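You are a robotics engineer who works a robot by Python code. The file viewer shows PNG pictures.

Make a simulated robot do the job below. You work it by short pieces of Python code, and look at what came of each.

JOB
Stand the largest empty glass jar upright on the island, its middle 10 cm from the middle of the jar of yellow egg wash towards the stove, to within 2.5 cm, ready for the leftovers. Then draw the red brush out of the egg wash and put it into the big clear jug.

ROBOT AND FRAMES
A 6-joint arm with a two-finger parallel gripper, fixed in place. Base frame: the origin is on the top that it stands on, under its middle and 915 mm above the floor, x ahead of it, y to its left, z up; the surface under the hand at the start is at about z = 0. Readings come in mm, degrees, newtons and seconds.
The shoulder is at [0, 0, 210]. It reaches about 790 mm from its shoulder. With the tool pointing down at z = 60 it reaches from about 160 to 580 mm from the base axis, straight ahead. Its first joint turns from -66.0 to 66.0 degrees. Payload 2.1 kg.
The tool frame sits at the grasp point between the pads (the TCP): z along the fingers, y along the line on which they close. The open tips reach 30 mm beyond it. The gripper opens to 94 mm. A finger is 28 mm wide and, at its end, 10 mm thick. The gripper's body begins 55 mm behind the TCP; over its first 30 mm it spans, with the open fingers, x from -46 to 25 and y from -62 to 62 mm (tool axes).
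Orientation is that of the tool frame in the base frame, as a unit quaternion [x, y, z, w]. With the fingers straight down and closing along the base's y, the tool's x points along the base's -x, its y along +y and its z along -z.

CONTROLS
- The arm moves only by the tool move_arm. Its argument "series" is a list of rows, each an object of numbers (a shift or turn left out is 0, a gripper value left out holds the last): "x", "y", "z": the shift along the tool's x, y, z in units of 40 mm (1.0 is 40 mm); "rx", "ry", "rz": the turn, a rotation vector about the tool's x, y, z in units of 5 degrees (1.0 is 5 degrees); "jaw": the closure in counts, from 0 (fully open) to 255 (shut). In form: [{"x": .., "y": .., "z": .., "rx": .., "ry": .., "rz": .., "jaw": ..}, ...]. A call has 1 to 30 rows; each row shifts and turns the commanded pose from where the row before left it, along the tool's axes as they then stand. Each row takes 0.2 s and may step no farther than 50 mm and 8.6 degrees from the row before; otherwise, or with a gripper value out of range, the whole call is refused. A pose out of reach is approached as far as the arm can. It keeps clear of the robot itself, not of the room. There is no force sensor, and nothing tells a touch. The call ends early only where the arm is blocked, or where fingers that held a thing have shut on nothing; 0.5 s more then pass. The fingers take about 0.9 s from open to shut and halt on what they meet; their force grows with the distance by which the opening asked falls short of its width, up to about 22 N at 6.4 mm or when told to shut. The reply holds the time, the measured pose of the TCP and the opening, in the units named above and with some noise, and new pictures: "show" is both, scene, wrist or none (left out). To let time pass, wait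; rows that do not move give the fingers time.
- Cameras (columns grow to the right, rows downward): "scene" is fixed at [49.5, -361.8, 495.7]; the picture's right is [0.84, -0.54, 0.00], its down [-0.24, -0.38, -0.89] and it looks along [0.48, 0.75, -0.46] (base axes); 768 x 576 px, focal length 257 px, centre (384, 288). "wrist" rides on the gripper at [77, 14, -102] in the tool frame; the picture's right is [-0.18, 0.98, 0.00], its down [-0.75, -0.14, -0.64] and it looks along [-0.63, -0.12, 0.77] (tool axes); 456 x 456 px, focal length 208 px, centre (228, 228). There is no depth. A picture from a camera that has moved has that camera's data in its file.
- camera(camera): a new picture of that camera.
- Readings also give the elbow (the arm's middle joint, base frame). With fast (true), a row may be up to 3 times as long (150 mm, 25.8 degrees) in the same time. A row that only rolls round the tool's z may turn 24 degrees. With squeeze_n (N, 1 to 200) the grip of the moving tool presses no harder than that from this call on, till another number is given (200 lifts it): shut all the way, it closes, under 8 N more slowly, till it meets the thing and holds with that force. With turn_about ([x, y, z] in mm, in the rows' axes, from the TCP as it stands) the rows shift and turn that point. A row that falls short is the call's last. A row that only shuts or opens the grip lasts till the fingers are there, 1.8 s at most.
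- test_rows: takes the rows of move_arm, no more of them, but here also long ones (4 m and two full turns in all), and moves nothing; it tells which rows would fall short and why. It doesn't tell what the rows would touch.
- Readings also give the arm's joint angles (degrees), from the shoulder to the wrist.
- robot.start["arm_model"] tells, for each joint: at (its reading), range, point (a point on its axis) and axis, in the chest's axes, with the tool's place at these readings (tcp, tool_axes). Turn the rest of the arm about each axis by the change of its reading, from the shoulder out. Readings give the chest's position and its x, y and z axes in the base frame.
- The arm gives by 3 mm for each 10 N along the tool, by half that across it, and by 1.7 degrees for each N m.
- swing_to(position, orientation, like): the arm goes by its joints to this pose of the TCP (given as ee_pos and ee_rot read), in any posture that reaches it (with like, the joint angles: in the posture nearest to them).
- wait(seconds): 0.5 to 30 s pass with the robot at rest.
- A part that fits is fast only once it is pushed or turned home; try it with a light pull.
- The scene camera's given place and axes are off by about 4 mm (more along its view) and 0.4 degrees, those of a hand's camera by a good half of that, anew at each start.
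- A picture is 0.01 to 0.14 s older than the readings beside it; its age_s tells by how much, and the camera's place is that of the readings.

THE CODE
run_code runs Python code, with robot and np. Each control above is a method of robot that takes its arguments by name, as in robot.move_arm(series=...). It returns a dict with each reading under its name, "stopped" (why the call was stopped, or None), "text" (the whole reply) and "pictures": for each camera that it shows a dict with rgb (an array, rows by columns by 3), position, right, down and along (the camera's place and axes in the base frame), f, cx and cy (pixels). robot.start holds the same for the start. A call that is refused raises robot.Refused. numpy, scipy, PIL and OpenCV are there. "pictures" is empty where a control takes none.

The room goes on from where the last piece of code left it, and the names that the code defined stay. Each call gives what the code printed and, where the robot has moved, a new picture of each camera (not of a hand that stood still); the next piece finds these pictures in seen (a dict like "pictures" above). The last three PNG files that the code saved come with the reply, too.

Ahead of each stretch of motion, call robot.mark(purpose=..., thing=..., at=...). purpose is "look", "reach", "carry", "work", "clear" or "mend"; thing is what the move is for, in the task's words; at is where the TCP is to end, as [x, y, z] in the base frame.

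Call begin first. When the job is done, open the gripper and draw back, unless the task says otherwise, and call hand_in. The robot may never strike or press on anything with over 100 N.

Request:
begin()

```text
The code runs in /workdir/runs/start0.
time: 0.0
ee_pos: [220.5, -79.0, 448.5]
ee_rot: [0.0, 1.0, 0.001, 0.0]
width: 94.2
joint angles: [19.6, -7.5, 0.0, 41.7, 0.0, 90.0, -19.6]
elbow: [-31.4, 10.1, 457.7]
chest position: [-0.3, 0.4, 209.1]
chest axes: [[1.0, 0.0, 0.0], [0.0, 1.0, 0.0], [0.0, 0.0, 1.0]]
at 0 s; pictures: scene, wrist
```

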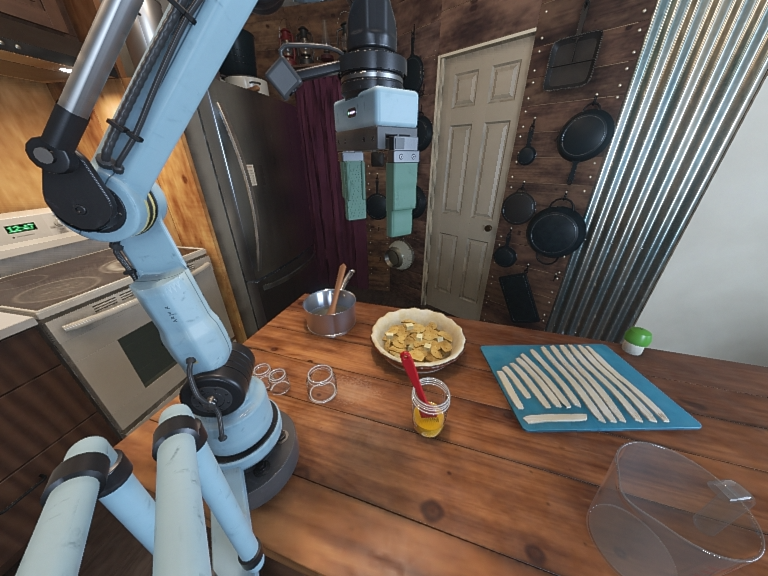

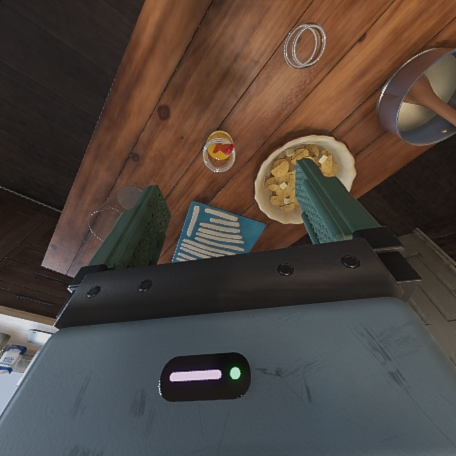

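```python
from PIL import Image
import cv2
s=robot.start
print({k:v for k,v in s.items() if k not in('pictures',)})
P=s['pictures']
for k,p in P.items():
    print(k,{a:b for a,b in p.items() if a!='rgb'})
def crop(p,box,sc,name):
    im=Image.fromarray(p['rgb']).crop(box)
    im=im.resize((int(im.width*sc),int(im.height*sc)),Image.BICUBIC); im.save(name)
crop(P['scene'],(230,320,480,460),5,'a.png')
crop(P['scene'],(568,420,768,576),5,'b.png')
crop(P['wrist'],(60,0,456,280),3,'c.png')
```

```text
{'stopped': None, 'text': 'time: 0.0\nee_pos: [220.5, -79.0, 448.5]\nee_rot: [0.0, 1.0, 0.001, 0.0]\nwidth: 94.2\njoint angles: [19.6, -7.5, 0.0, 41.7, 0.0, 90.0, -19.6]\nelbow: [-31.4, 10.1, 457.7]\nchest position: [-0.3, 0.4, 209.1]\nchest axes: [[1.0, 0.0, 0.0], [0.0, 1.0, 0.0], [0.0, 0.0, 1.0]]', 'time': 0.0, 'ee_pos': [220.5, -79.0, 448.5], 'ee_rot': [0.0, 1.0, 0.001, 0.0], 'width': 94.2, 'joint angles': [19.6, -7.5, 0.0, 41.7, 0.0, 90.0, -19.6], 'elbow': [-31.4, 10.1, 457.7], 'chest position': [-0.3, 0.4, 209.1], 'chest axes': [[1.0, 0.0, 0.0], [0.0, 1.0, 0.0], [0.0, 0.0, 1.0]], 'arm_model': {'at': [19.62, -7.53, 0.0, 41.72, -0.01, 90.0, -19.62], 'range': [[-64.0, 64.0], [-52.0, 84.0], [0.0, 0.0], [28.0, 167.0], [-164.0, 164.0], [-115.0, 115.0], [-172.0, 172.0]], 'point': [[0.0, 0.0, -110.0], [0.0, 0.0, 0.0], [-9.3, 3.3, 74.4], [-30.9, 11.0, 247.9], [125.9, -44.9, 434.5], [220.0, -78.5, 434.5], [220.0, -78.5, 373.5]], 'axis': [[0.0, 0.0, -1.0], [0.0, 0.0, 0.0], [0.0, 0.0, 0.0], [0.0, 0.0, 0.0], [0.9419, -0.3358, 0.0], [0.3358, 0.9419, -0.0001], [0.0, -0.0001, -1.0]], 'slides': [False, False, False, False, False, False, False], 'tcp': [220.0, -78.5, 238.5], 'tool_axes': [[-1.0, 0.0001, 0.0], [0.0001, 1.0, -0.0001], [0.0, -0.0001, -1.0]]}}
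scene {'position': array([  49.5, -361.8,  495.7]), 'right': array([ 0.8448, -0.5351,  0.    ]), 'down': array([-0.2436, -0.3845, -0.8904]), 'along': array([ 0.4765,  0.7522, -0.4552]), 'f': 257.4, 'cx': 384.0, 'cy': 288.0, 'age_s': 0.044}
wrist {'position': array([144.5, -63.1, 549.3]), 'right': array([ 1.861e-01,  9.825e-01, -4.000e-04]), 'down': array([ 0.7531, -0.1424,  0.6423]), 'along': array([ 0.631 , -0.1198, -0.7665]), 'f': 207.6, 'cx': 228.0, 'cy': 228.0, 'age_s': 0.019}
at 0 s; pictures: a.png, b.png, c.png
```

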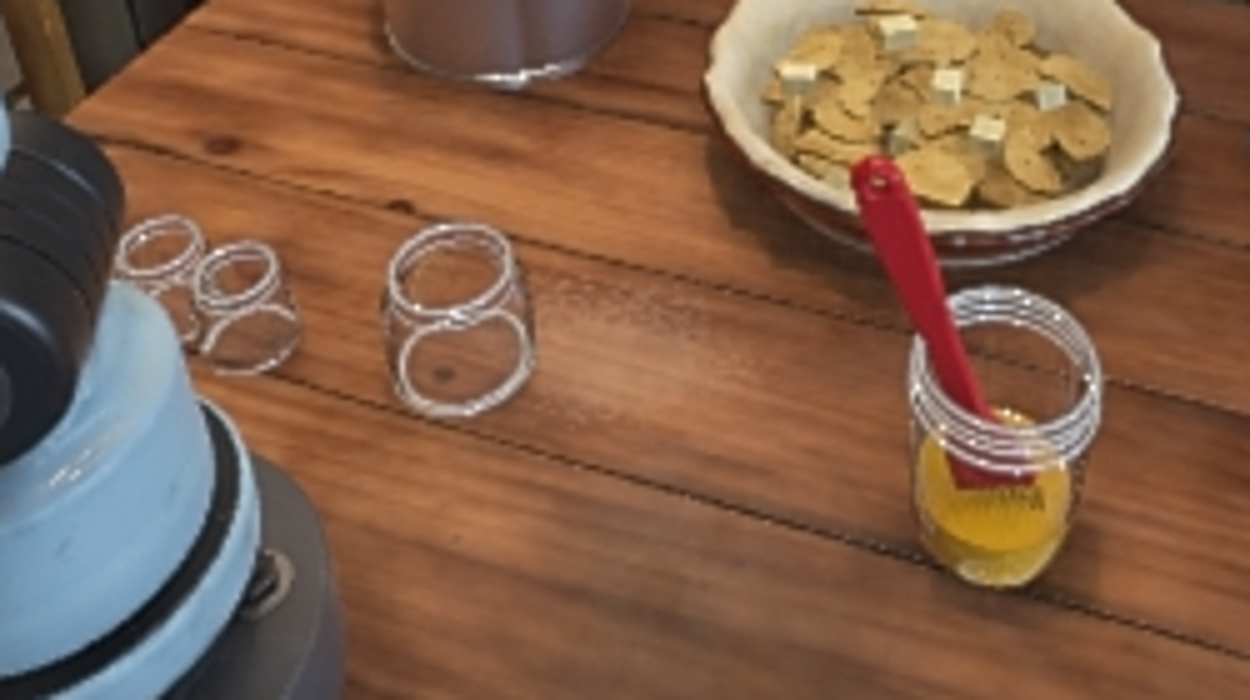

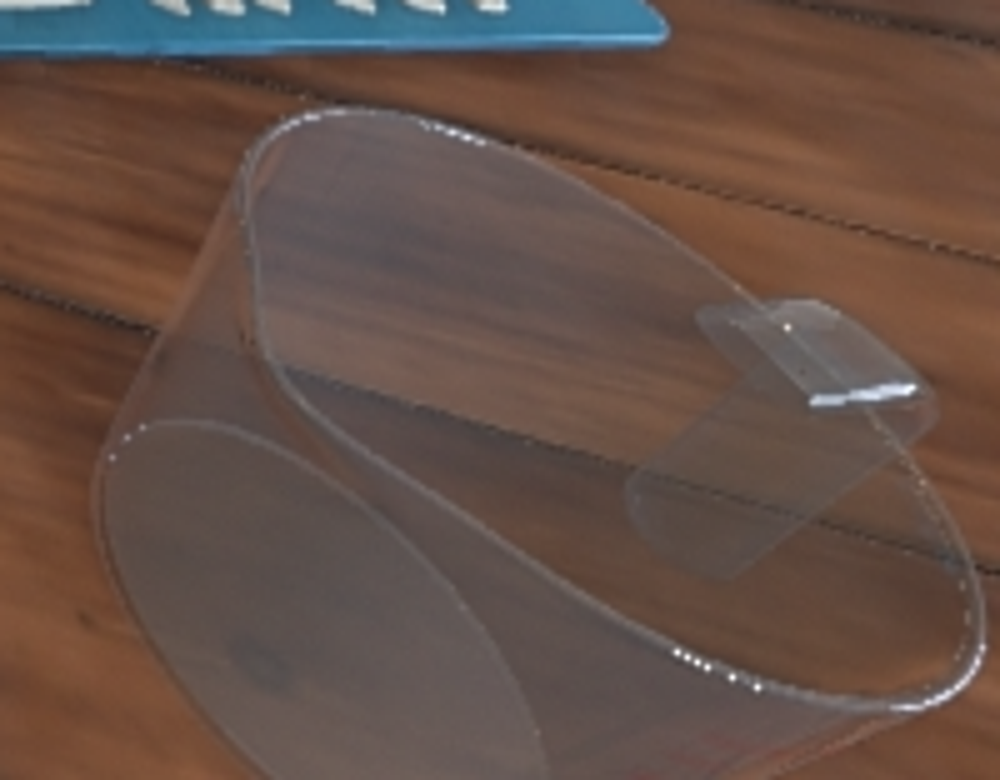

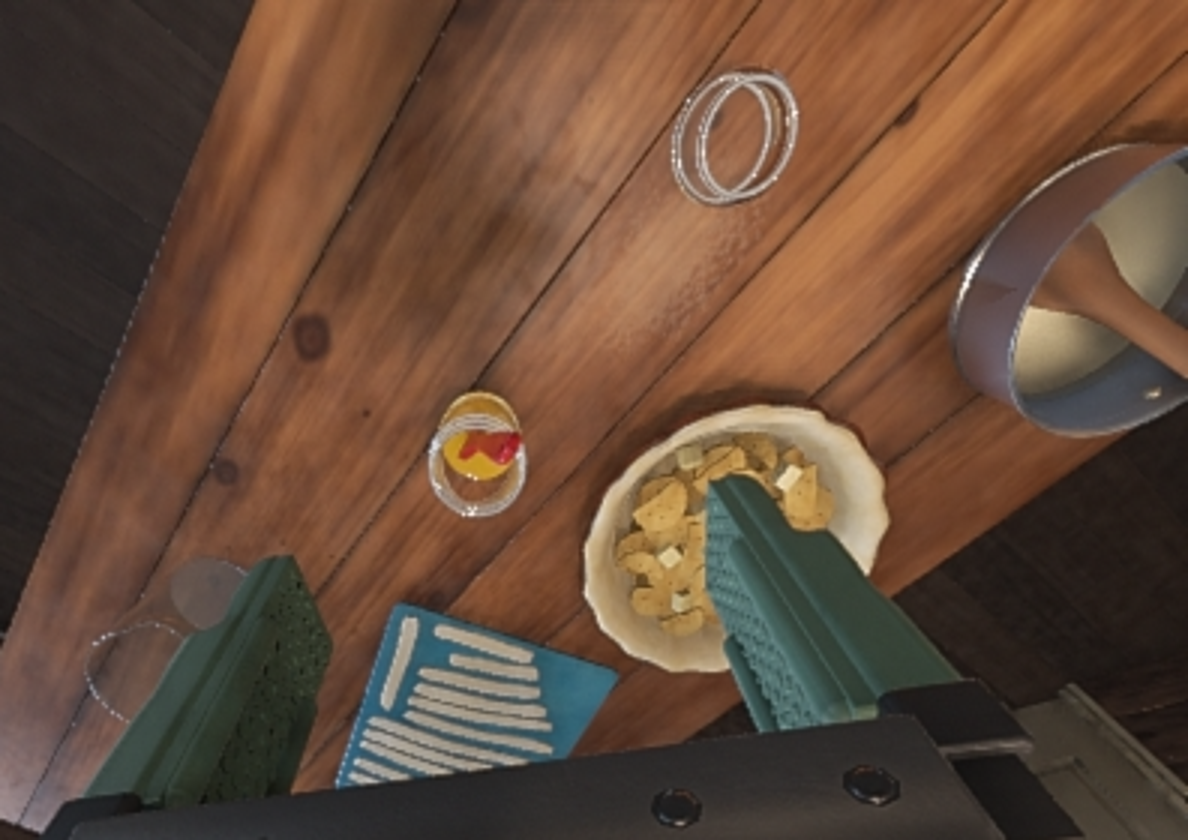

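```python
def ray(p,u,v):
    d=np.array(p['along'])+np.array(p['right'])*(u-p['cx'])/p['f']+np.array(p['down'])*(v-p['cy'])/p['f']
    return np.array(p['position'],float),d/np.linalg.norm(d)
def bp(p,u,v,z=0):
    o,d=ray(p,u,v); return o+d*(z-o[2])/d[2]
def proj(p,X):
    X=np.array(X,float)-p['position']; w=X@p['along']
    return np.stack([p['cx']+p['f']*(X@p['right'])/w,p['cy']+p['f']*(X@p['down'])/w],-1)
def tri(*obs):
    A=np.zeros((3,3));b=np.zeros(3);R=[]
    for p,u,v in obs:
        o,d=ray(p,u,v);M=np.eye(3)-np.outer(d,d);A+=M;b+=M@o;R.append((M,o))
    X=np.linalg.solve(A,b);return X.round(1),[round(float(np.linalg.norm(M@(X-o))),1) for M,o in R]
def ortho(p,xr,yr,z,res,name=None):
    xs=np.arange(xr[0],xr[1],res);ys=np.arange(yr[1],yr[0],-res)
    X,Y=np.meshgrid(xs,ys);W=np.stack([X,Y,np.full_like(X,z)],-1).astype(float);uv=proj(p,W)
    bad=((W-p['position'])@p['along'])<1
    uv[bad]=-10
    im=cv2.remap(p['rgb'],(uv[...,0]-.5).astype('f4'),(uv[...,1]-.5).astype('f4'),cv2.INTER_CUBIC)
    if name: Image.fromarray(im).save(name)
    return im
S=P['scene'];W=P['wrist']
def avg(cam,n=8):
    ps=[robot.camera(camera=cam)['pictures'][cam] for i in range(n)]
    q=dict(ps[0]);q['rgb']=np.mean([p['rgb'] for p in ps],0).round().astype('u1')
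    for k in('position','right','down','along'): q[k]=np.mean([p[k] for p in ps],0)
    return q
S=avg('scene');W=avg('wrist');S0=S;W0=W
print(W['position'],W['along'])
ortho(S,(-1300,1000),(-600,2200),0,2.5,'a.png')
crop(S,(0,180,260,450),4,'b.png')
ortho(S,(-100,700),(-600,400),0,1,'c.png')
for n,u,v in [('big',323,393),('egg',429,424),('stove FL',36,316),('stove FR',203,249),('stove BR',90,238)]: print(n,bp(S,u,v).round())
print(bp(W,305,45).round(),bp(W,220,144).round())
```

```text
[144.5 -63.1 549.3] [ 0.631  -0.1198 -0.7665]
big [157.  76.   0.]
egg [ 315. -118.    0.]
stove FL [-572.  926.    0.]
stove FR [ -75. 1475.   -0.]
stove BR [-725. 2164.    0.]
[159.  89.   0.] [ 315. -117.    0.]
at 0 s; pictures: a.png, b.png, c.png
```

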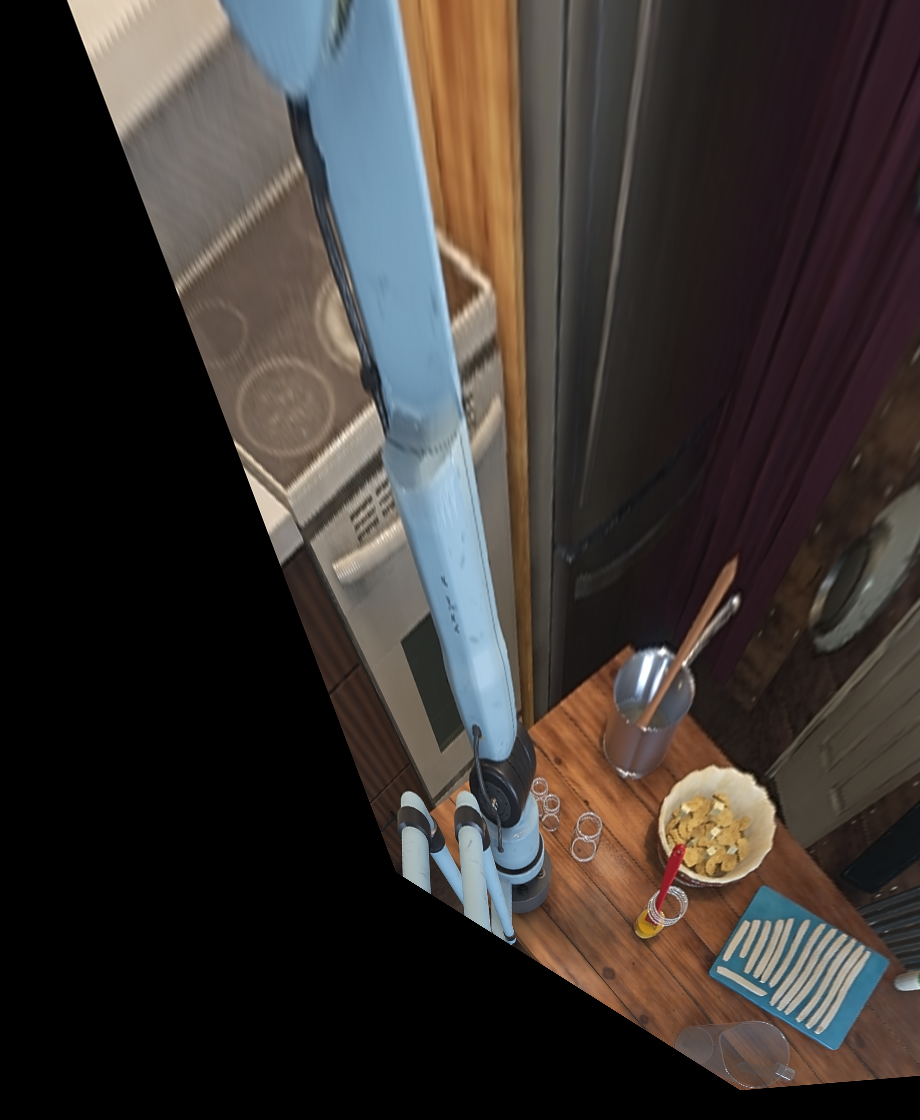

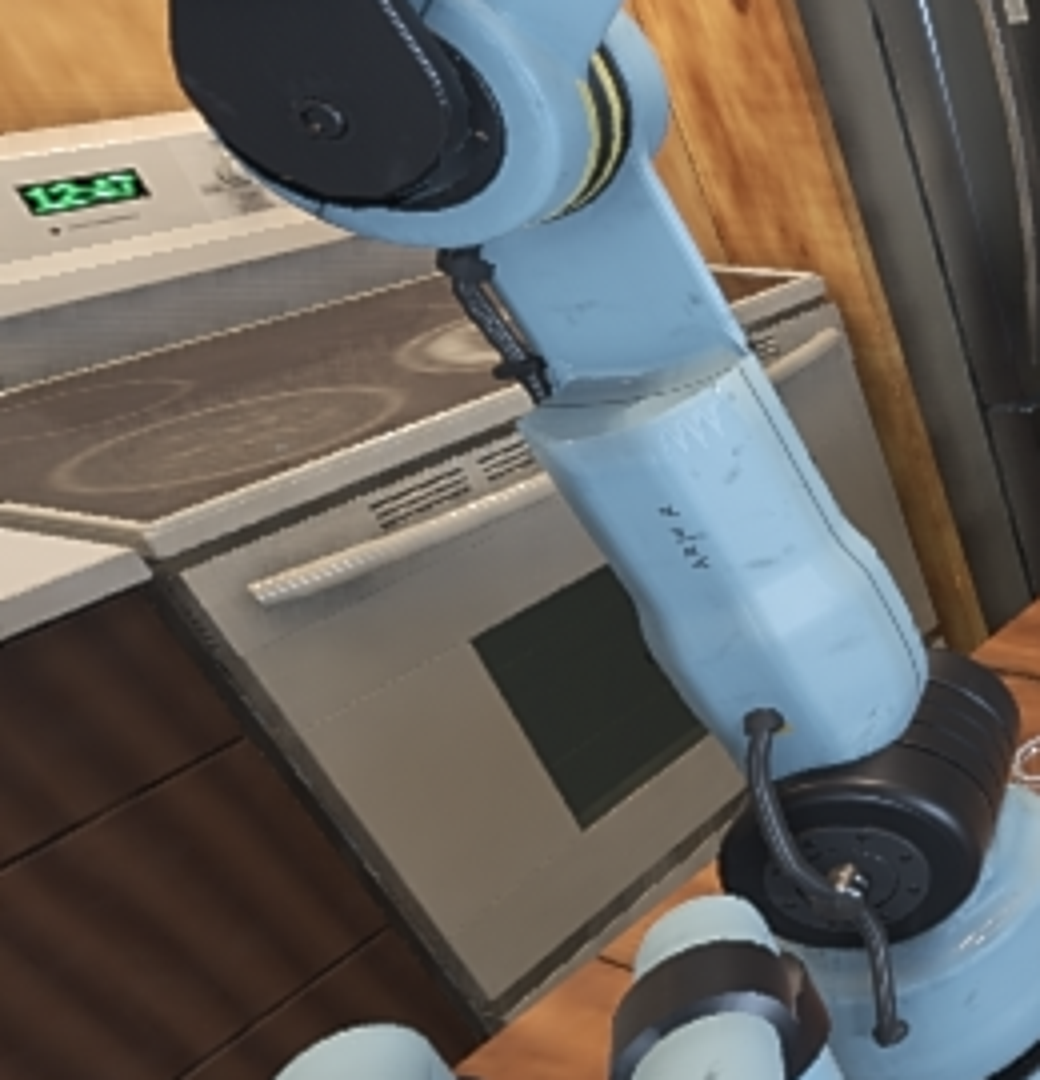

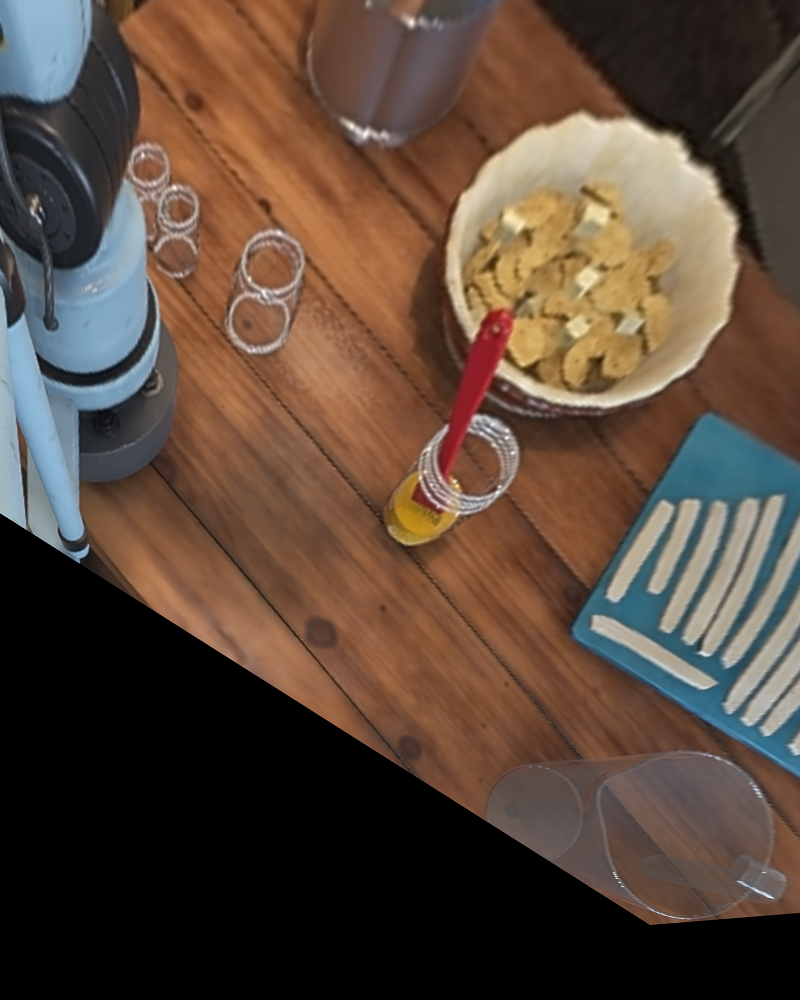

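```python
from PIL import ImageDraw
def view(p,box,sc,curves=(),pts=(),grid=10):
    im=Image.fromarray(p['rgb']).crop(box);im=im.resize((int(im.width*sc),int(im.height*sc)),Image.BICUBIC)
    d=ImageDraw.Draw(im)
    if grid:
        for u in range(-(-box[0]//grid)*grid,box[2],grid):
            x=(u-box[0])*sc;d.line([x,0,x,8],fill='yellow');d.text((x+2,8),str(u),fill='yellow')
        for v in range(-(-box[1]//grid)*grid,box[3],grid):
            y=(v-box[1])*sc;d.line([0,y,8,y],fill='yellow');d.text((10,y-4),str(v),fill='yellow')
    for c in curves:
        uv=(proj(p,c)-box[:2])*sc
        for x,y in uv: d.ellipse([x-1,y-1,x+1,y+1],fill=(0,255,0))
    for c in pts:
        x,y=(proj(p,c)-box[:2])*sc; d.ellipse([x-4,y-4,x+4,y+4],outline='cyan')
    return im
def circ(x,y,z,r,n=60):
    t=np.linspace(0,2*np.pi,n,endpoint=False);return np.stack([x+r*np.cos(t),y+r*np.sin(t),np.full(n,z)],-1)
def side(ims,name):
    o=Image.new('RGB',(sum(i.width for i in ims),max(i.height for i in ims)));x=0
    for i in ims:o.paste(i,(x,0));x+=i.width
    o.save(name)
side([view(S,(295,355,350,415),12),view(W,(275,15,335,75),12)],'a.png')
side([view(S,(390,340,465,445),8),view(W,(195,120,245,180),14)],'b.png')
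side([view(W,(75,175,165,260),9)],'c.png')
```

```text
at 0 s; pictures: a.png, b.png, c.png
```

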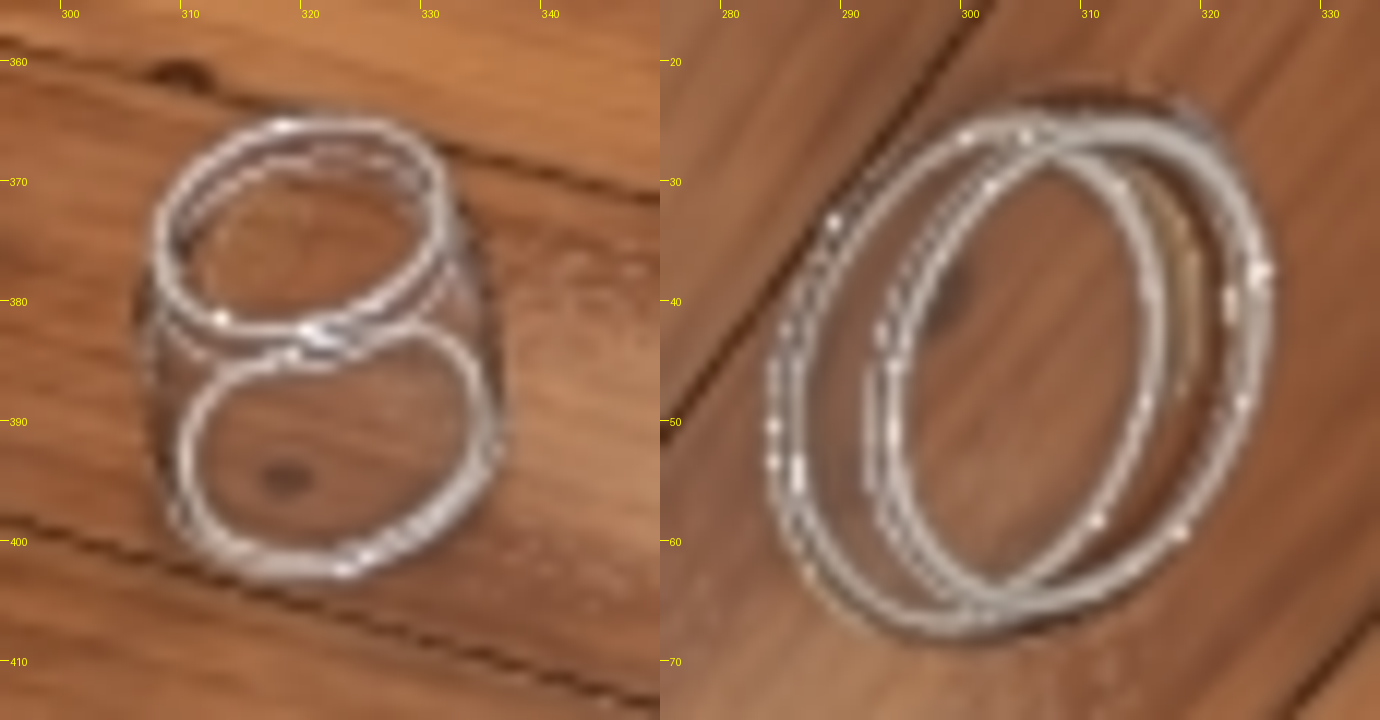

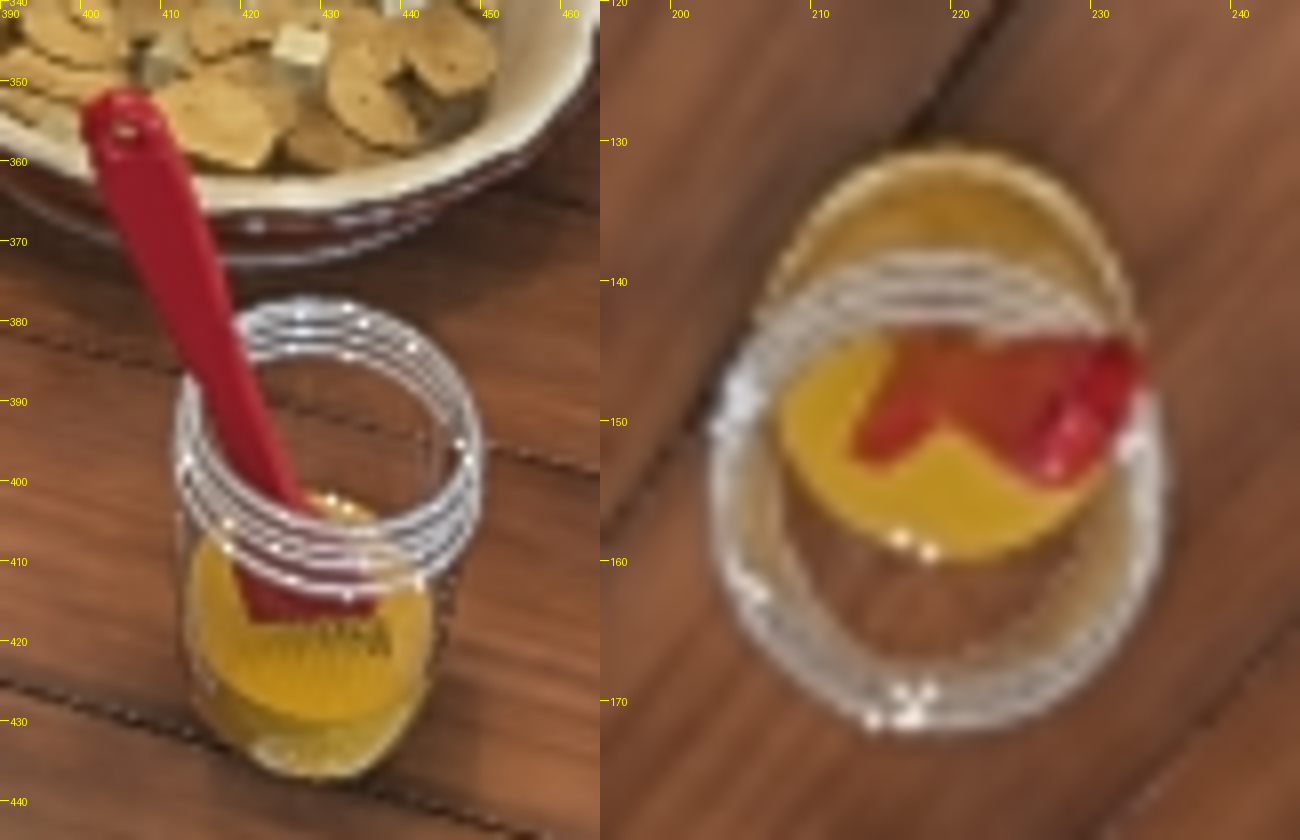

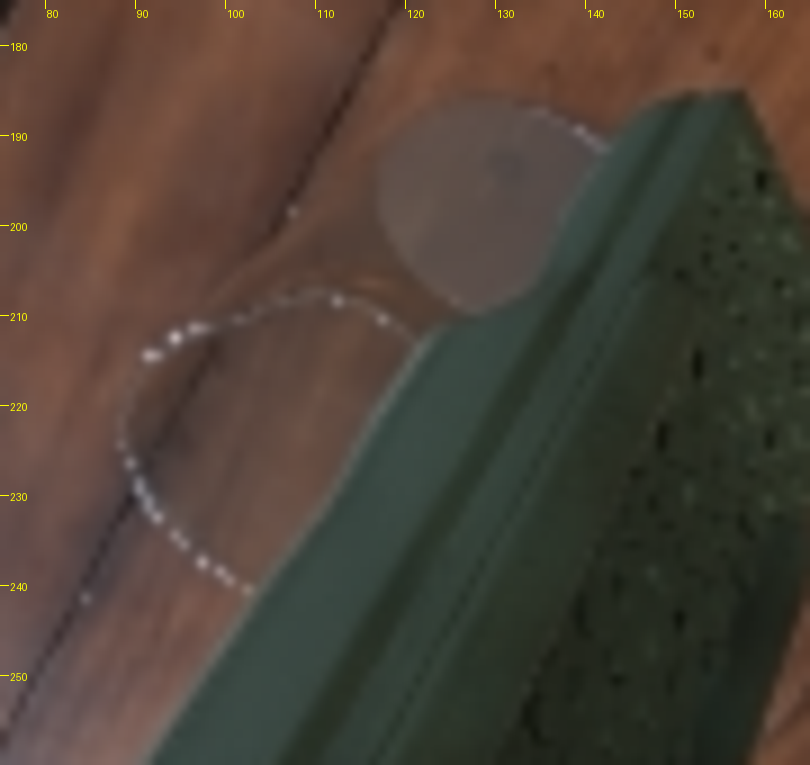

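```python
from scipy.optimize import least_squares
def px(pts,box,sc,off=0): return [((x-off)/sc+box[0],y/sc+box[1]) for x,y in pts]
def fitc(obs,x0,fixz=None):
    def f(q):
        z=q[2] if fixz is None else fixz
        r=[]
        for p,pts in obs:
            for u,v in pts:
                X=bp(p,u,v,z);r.append(np.hypot(X[0]-q[0],X[1]-q[1])-q[3])
        return r+[1e-4*(q[2]-(x0[2] if fixz is None else fixz))]
    o=least_squares(f,x0);return o.x.round(1),np.std(o.fun).round(2)
bS=(295,355);bW=(275,15)
rimS=px([(160,250),(190,180),(283,125),(370,128),(440,200),(400,285),(315,330),(220,320)],bS,12)
rimW=px([(893,430),(905,310),(990,185),(1110,135),(1200,160),(1258,270),(1242,400),(1180,530),(1020,605),(925,545)],bW,12,660)
print('jar rim',fitc([(S,rimS),(W,rimW)],[157,76,55,30]))
botS=px([(185,460),(230,380),(410,330),(485,430),(430,520),(345,568),(240,558)],bS,12)
botW=px([(797,470),(815,320),(965,137),(1120,187),(1153,290),(1145,400),(1097,520),(950,625),(840,580)],bW,12,660)
print('jar bot',fitc([(S,botS),(W,botW)],[157,76,5,30]))
eS=px([(185,400),(240,320),(310,300),(410,335),(478,440),(450,505),(360,527),(260,495)],(390,340),8)
eW=px([(720,500),(770,370),(930,310),(1100,370),(1158,500),(1100,655),(930,720),(780,650)],(195,120),14,600)
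print('egg rim',fitc([(S,eS),(W,eW)],[315,-118,85,30]))
ebS=px([(210,700),(260,760),(325,778),(390,745),(422,690)],(390,340),8)
ebW=px([(770,300),(835,190),(950,150),(1060,190),(1125,300)],(195,120),14,600)
print('egg bot',fitc([(S,ebS),(W,ebW)],[315,-118,3,30],3))
jS=px([(340,110),(450,130),(600,195),(750,300),(880,420),(960,550),(980,660),(900,708),(760,685),(680,655),(500,540)],(568,420),5)
jW=px([(338,300),(383,320),(290,295),(122,440),(140,490),(203,562),(248,590)],(75,175),9)
print('jug rim',fitc([(S,jS),(W,jW)],[435,-410,140,60]))
jbS=px([(105,480),(140,430),(200,422),(330,475),(460,600),(540,740),(130,600),(200,710)],(568,420),5)
jbW=px([(378,190),(410,125),(490,97),(580,130),(400,270),(480,315),(530,290)],(75,175),9)
print('jug bot',fitc([(S,jbS),(W,jbW)],[435,-410,3,50]))
a=px([(120,95)],(390,340),8)[0];b=px([(1090,420)],(195,120),14,600)[0]
print('brush top',tri((S,*a),(W,*b)))
a=px([(376,612)],(390,340),8)[0];b=px([(860,455)],(195,120),14,600)[0]
print('head right corner',tri((S,*a),(W,*b)))
print('knot',tri((S,432.5,511),(W,163.7,112)))
print('knot',tri((S,310.2,361.2),(W,362.3,38)))
```

```text
jar rim (array([160.3,  82.2,  54.8,  26.6]), np.float64(1.08))
jar bot (array([160.6,  83.7,  -5.8,  30.1]), np.float64(1.22))
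egg rim (array([ 313.6, -115.1,   94.8,   33.9]), np.float64(0.96))
egg bot (array([ 313.7, -115.7,    3. ,   30.9]), np.float64(1.4))
jug rim (array([ 424.1, -409.3,  148.3,   60.8]), np.float64(2.53))
jug bot (array([ 418.2, -409.5,   17.8,   44.2]), np.float64(4.82))
brush top (array([269.7, -83.4, 188.7]), [0.0, 0.0])
head right corner (array([ 319.9, -132.6,   37.2]), [0.8, 0.8])
knot (array([ 220.4, -232.4,   -1.8]), [1.3, 1.3])
knot (array([168.3, 203. ,  -7.4]), [1.8, 1.8])
at 0 s; pictures: none, as the robot has not moved
```

```python
from scipy.spatial.transform import Rotation as Ro, Slerp
from scipy.interpolate import PchipInterpolator
def ori(phi,t):
    phi,t=np.radians([phi,t]);h=np.array([np.cos(phi),np.sin(phi),0]);Z=np.array([0,0,1.])
    z=-(np.sin(t)*h+np.cos(t)*Z);x=np.cos(t)*h-np.sin(t)*Z
    return Ro.from_matrix(np.stack([x,np.cross(z,x),z],1))
cur=[np.array([220.2,-78.7,448.5]),Ro.from_quat([0,1,0,0])]
def jaw(w): return float(np.clip(round(255*(1-w/94.)),0,255))
def plan(wps,v=30,w=6,start=None,jaws=None):
    p0,R0=start or cur
    Ps=np.array([p0]+[np.array(a,float) for a,b in wps]);Rs=Ro.concatenate([R0]+[b for a,b in wps])
    seg=[max(np.linalg.norm(Ps[i+1]-Ps[i])/v,np.degrees((Rs[i].inv()*Rs[i+1]).magnitude())/w,1e-3) for i in range(len(wps))]
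    T=np.r_[0,np.cumsum(seg)];n=int(np.ceil(T[-1]))+2
    wt=np.ones(n);wt[0]=wt[-1]=.35
    if n>4: wt[1]=wt[-2]=.75
    ts=np.minimum(np.cumsum(wt)/wt.sum()*T[-1],T[-1])
    f=PchipInterpolator(T,Ps);g=Slerp(T,Rs);rows=[];p,R=p0,R0
    for t in ts:
        q,Q=f(t),g(t);d=R.inv().apply(q-p)/40;r=np.degrees((R.inv()*Q).as_rotvec())/5
        rows.append(dict(zip(['x','y','z','rx','ry','rz'],map(float,np.r_[d,r]))));p,R=q,Q
    for i,j in (jaws or {}).items(): rows[i]['jaw']=j
    return rows,[p,R]
def rep(r):
    print(r['text'],'| stopped',r['stopped']);print('err',(np.array(r['ee_pos'])-cur[0]).round(1),np.degrees((cur[1].inv()*Ro.from_quat(r['ee_rot'])).as_rotvec()).round(1))
def go(wps,v=30,w=6,jaws=None,**k):
    rows,e=plan(wps,v,w,jaws=jaws);r=robot.move_arm(series=rows,**k);cur[:]=e;rep(r);return r
J=np.array([160.4,81,0]);E=np.array([313.7,-115.4,0])
Rg=ori(125,20);h=np.array([np.cos(np.radians(125)),np.sin(np.radians(125)),0]);zt=Rg.apply([0,0,1])
G=J+4*h+[0,0,40];Tg=E+100*np.array([np.cos(np.radians(122)),np.sin(np.radians(122)),0]);print(Tg)
pre=G+15*h+[0,0,80]
rows,e=plan([(pre,Rg),(G,Rg)]);print(len(rows),robot.test_rows(series=rows)['text'])
rows,e=plan([(G,Rg),(G+[0,0,40],Rg),(Tg+4*h+[0,0,40],Rg)],v=40);print(len(rows),robot.test_rows(series=rows)['text'])
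def box(p,R,xs,ys,zs):
    o=[]
    for z in zs:
        for x in xs:o+=[[x,y,z] for y in np.linspace(*ys,25)]
        for y in ys:o+=[[x,y,z] for x in np.linspace(*xs,25)]
    return p+R.apply(o)
view(S,(240,0,460,260),4,curves=[box(*cur,(-46,25),(-62,62),(-55,-85,-115)),circ(220,-78.5,448.5+140,40)],pts=[cur[0],W['position']],grid=20).save('a.png')
print(bp(S,280.5,388).round(),bp(S,264,383).round())
```

```text
[260.70807358 -30.59519038   0.        ]
18 every row is in reach
18 every row is in reach
[ 76. 144.   0.] [ 45. 182.  -0.]
at 0 s; pictures: scene, wrist, a.png
```

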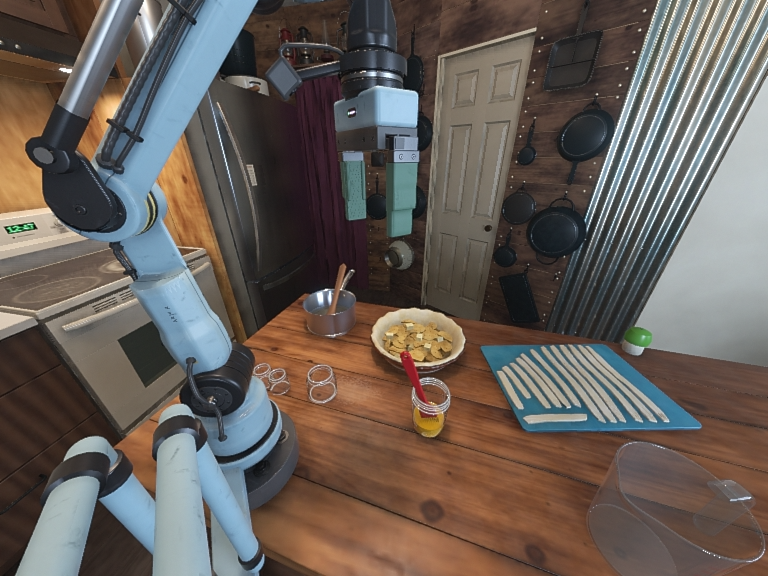

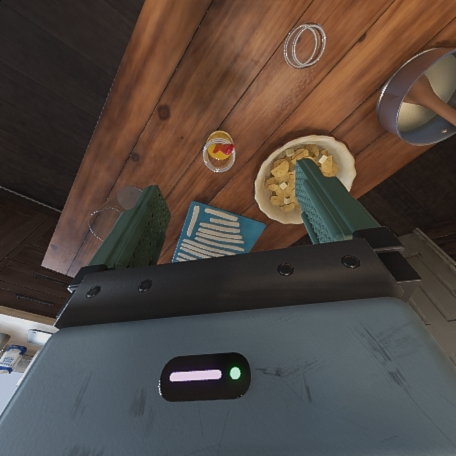

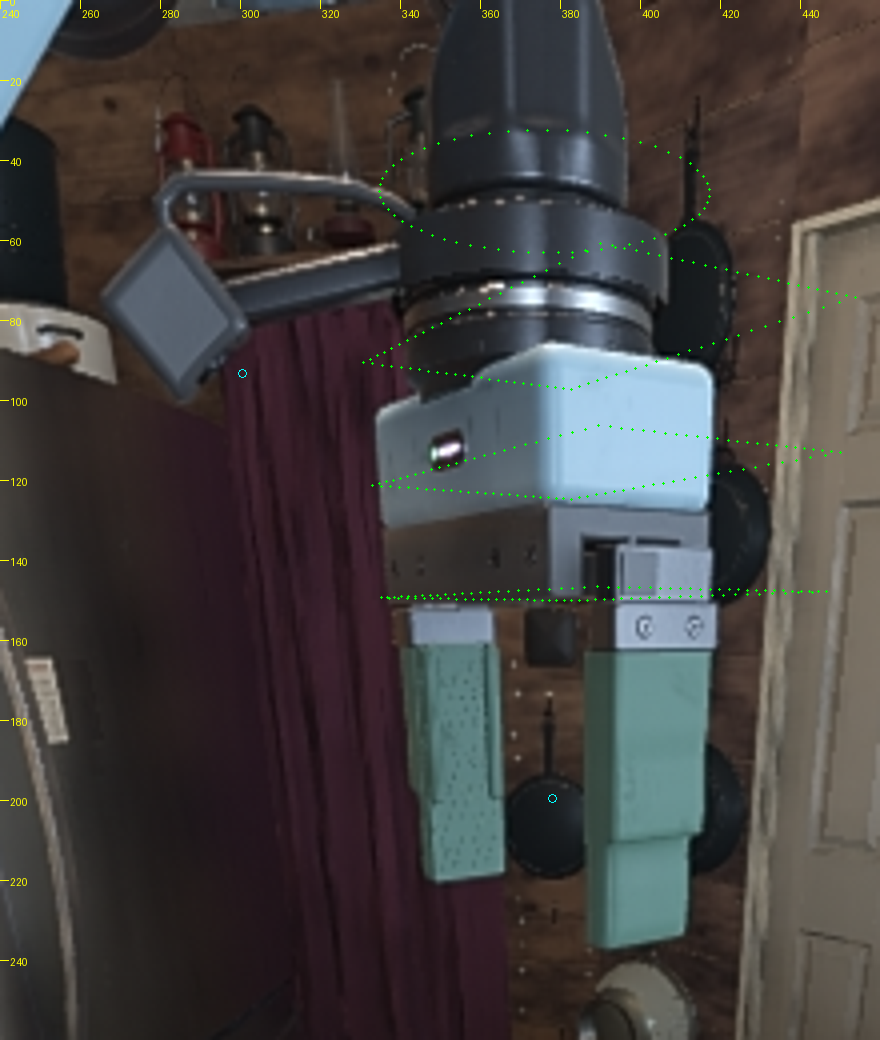

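```python
robot.mark(purpose='reach',thing='largest empty glass jar',at=G.tolist())
r=go([(pre,Rg)],v=34)
```

```text
time: 3.2
ee_pos: [151.1, 94.1, 119.4]
ee_rot: [0.453, 0.874, -0.082, 0.156]
width: 94.2
joint angles: [-53.6, -32.2, 0.0, 118.2, -19.3, 96.4, 107.3]
elbow: [-79.1, -105.9, 424.2]
joints allow a turn about the tool's z of: [60.0, -280.0]
chest position: [-0.3, 0.4, 209.1]
chest axes: [[1.0, 0.0, 0.0], [0.0, 1.0, 0.0], [0.0, 0.0, 1.0]] | stopped None
err [ 1.6 -2.5 -0.6] [ 0.  -0.3 -0.2]
at 3 s; pictures: scene, wrist
```

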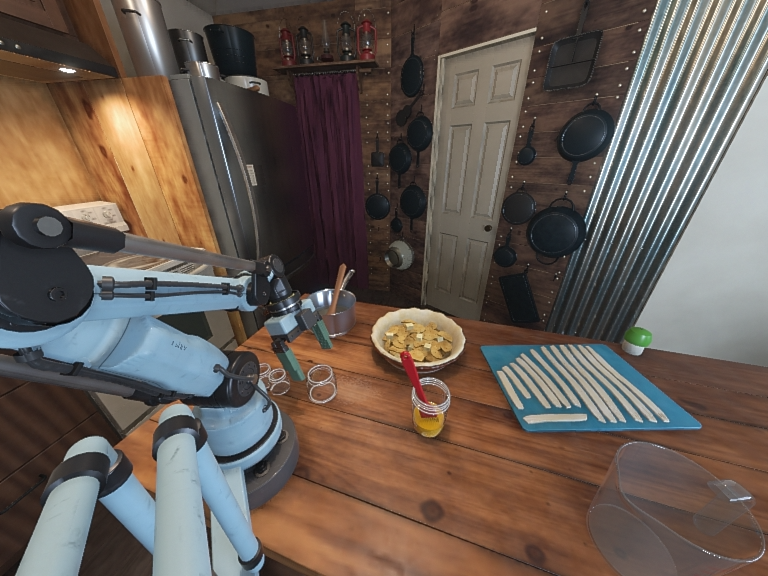

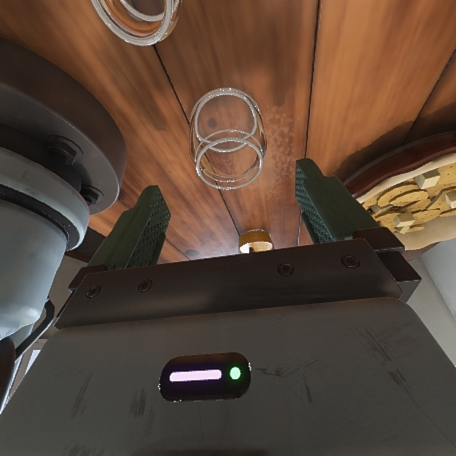

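```python
W1=avg('wrist',5);S1=avg('scene',5)
r=robot.camera(camera='wrist');print(r['text'])
cs=[circ(160.4,81,56,27),circ(160.4,81,2,30)]
view(W1,(170,70,290,210),7,curves=cs).save('a.png')
view(S1,(0,180,380,576),2.5,curves=cs,grid=50).save('b.png')
```

```text
taken
at 3 s; pictures: a.png, b.png
```

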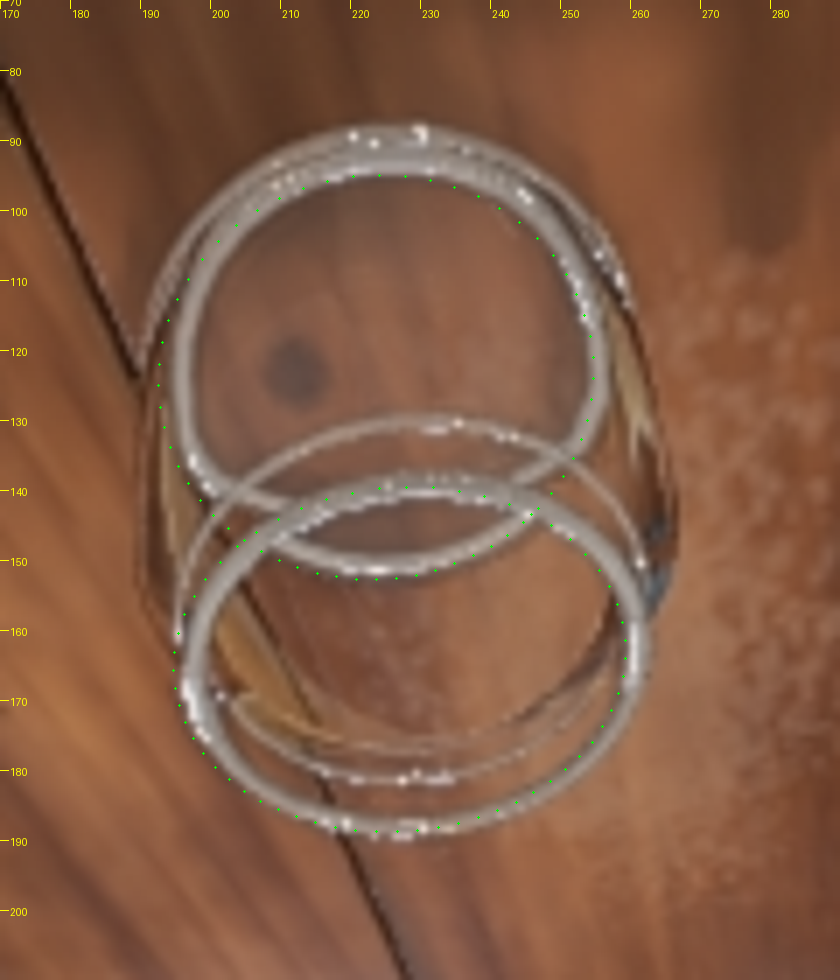

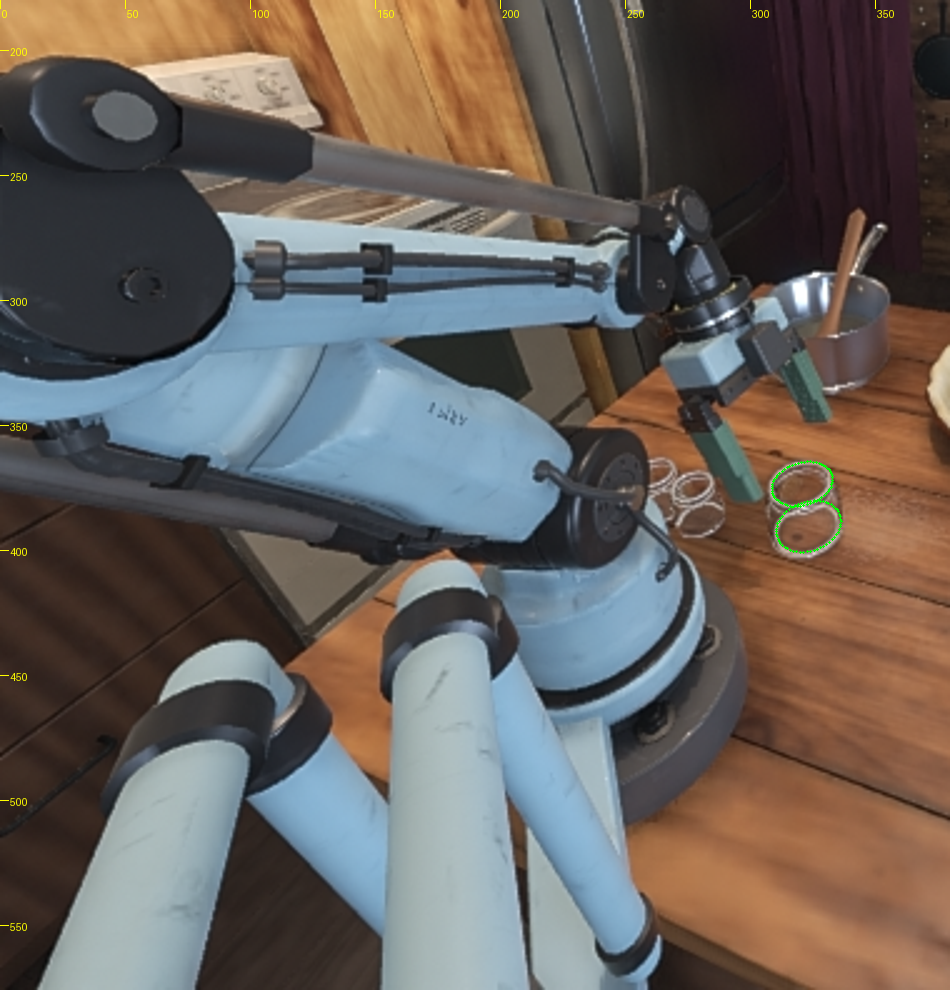

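```python
print(W1['position']-Rg.apply([76.3,15.6,-100.8]))
cur[0]=np.array([151.0,94.3,119.6])
J=np.array([161,82,0.]);G=J+4*h+[0,0,41]
r=go([(G,Rg)],v=22)
r=robot.move_arm(series=[{'jaw':255}]);rep(r)
```

```text
[147.92023442  95.57941311 118.87512076]
time: 4.8
ee_pos: [158.2, 89.2, 41.2]
ee_rot: [0.453, 0.875, -0.08, 0.155]
width: 94.2
joint angles: [-50.4, 0.4, 0.0, 160.2, -19.5, 95.2, 104.2]
elbow: [-0.6, -0.6, 461.8]
joints allow a turn about the tool's z of: [60.0, -270.0]
chest position: [-0.3, 0.4, 209.1]
chest axes: [[1.0, 0.0, 0.0], [0.0, 1.0, 0.0], [0.0, 0.0, 1.0]] | stopped None
err [-0.5  3.9  0.2] [-0.1 -0.1 -0.2]
time: 6.3
ee_pos: [157.2, 88.7, 41.5]
ee_rot: [0.456, 0.873, -0.082, 0.154]
width: 67.4
joint angles: [-50.4, 0.2, 0.0, 159.7, -19.4, 95.5, 104.6]
elbow: [-1.4, 2.7, 458.3]
joints allow a turn about the tool's z of: [60.0, -270.0]
chest position: [-0.3, 0.4, 209.1]
chest axes: [[1.0, 0.0, 0.0], [0.0, 1.0, 0.0], [0.0, 0.0, 1.0]] | stopped None
err [-1.5  3.4  0.5] [ 0.2 -0.1  0.1]
at 6 s; pictures: scene, wrist
```

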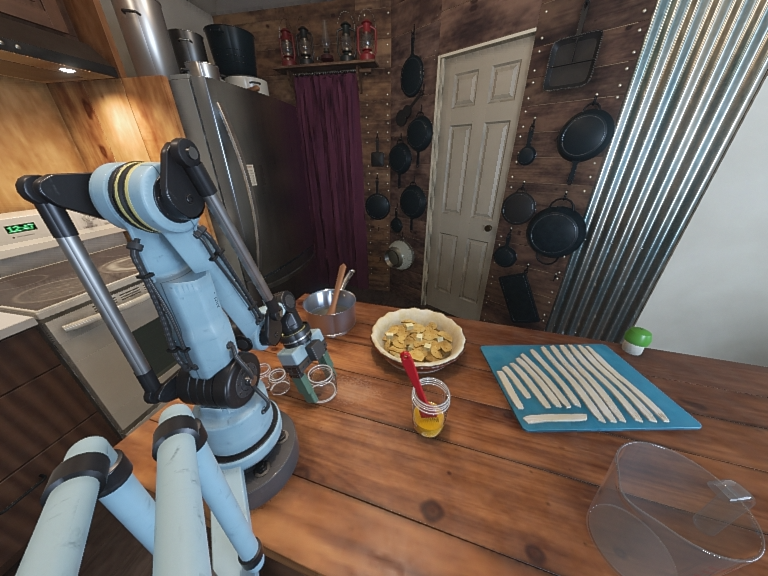

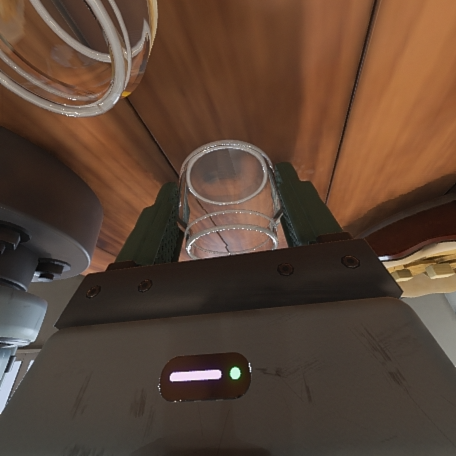

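```python
cur[0]=np.array([157.2,87.8,41.4]);W2=seen['wrist']
Pl=Tg+np.array([-4.2,6.2,41.0])
robot.mark(purpose='carry',thing='largest empty glass jar',at=Pl.tolist())
a=cur[0].copy()
r=go([(a+(Pl-a)*.04+[0,0,24],Rg),((a+Pl)/2+[0,0,38],Rg),(Pl+(a-Pl)*.03+[0,0,20],Rg),(Pl,Rg)],v=18)
W3=avg('wrist',4);S3=avg('scene',5)
side([view(W2,(160,120,310,270),4),view(W3,(160,120,310,270),4)],'a.png')
view(S3,(320,310,470,450),7,curves=[circ(*Tg[:2],56,27),circ(*Tg[:2],2,30)]).save('b.png')
```

```text
time: 8.6
ee_pos: [222.6, 13.8, 77.8]
ee_rot: [0.456, 0.873, -0.08, 0.154]
width: 7.0
joint angles: [-20.6, -15.5, 0.0, 139.1, -19.4, 85.2, 76.5]
elbow: [-59.9, -20.8, 450.4]
joints allow a turn about the tool's z of: [90.0, -240.0]
chest position: [-0.3, 0.4, 209.1]
chest axes: [[1.0, 0.0, 0.0], [0.0, 1.0, 0.0], [0.0, 0.0, 1.0]]
stopped in row 8: the held thing left the tool; the commanded pose is now the measured one | stopped stopped in row 8: the held thing left the tool; the commanded pose is now the measured one
err [-33.9  38.2  36.8] [0.  0.  0.2]
at 9 s; pictures: scene, wrist, a.png, b.png
```

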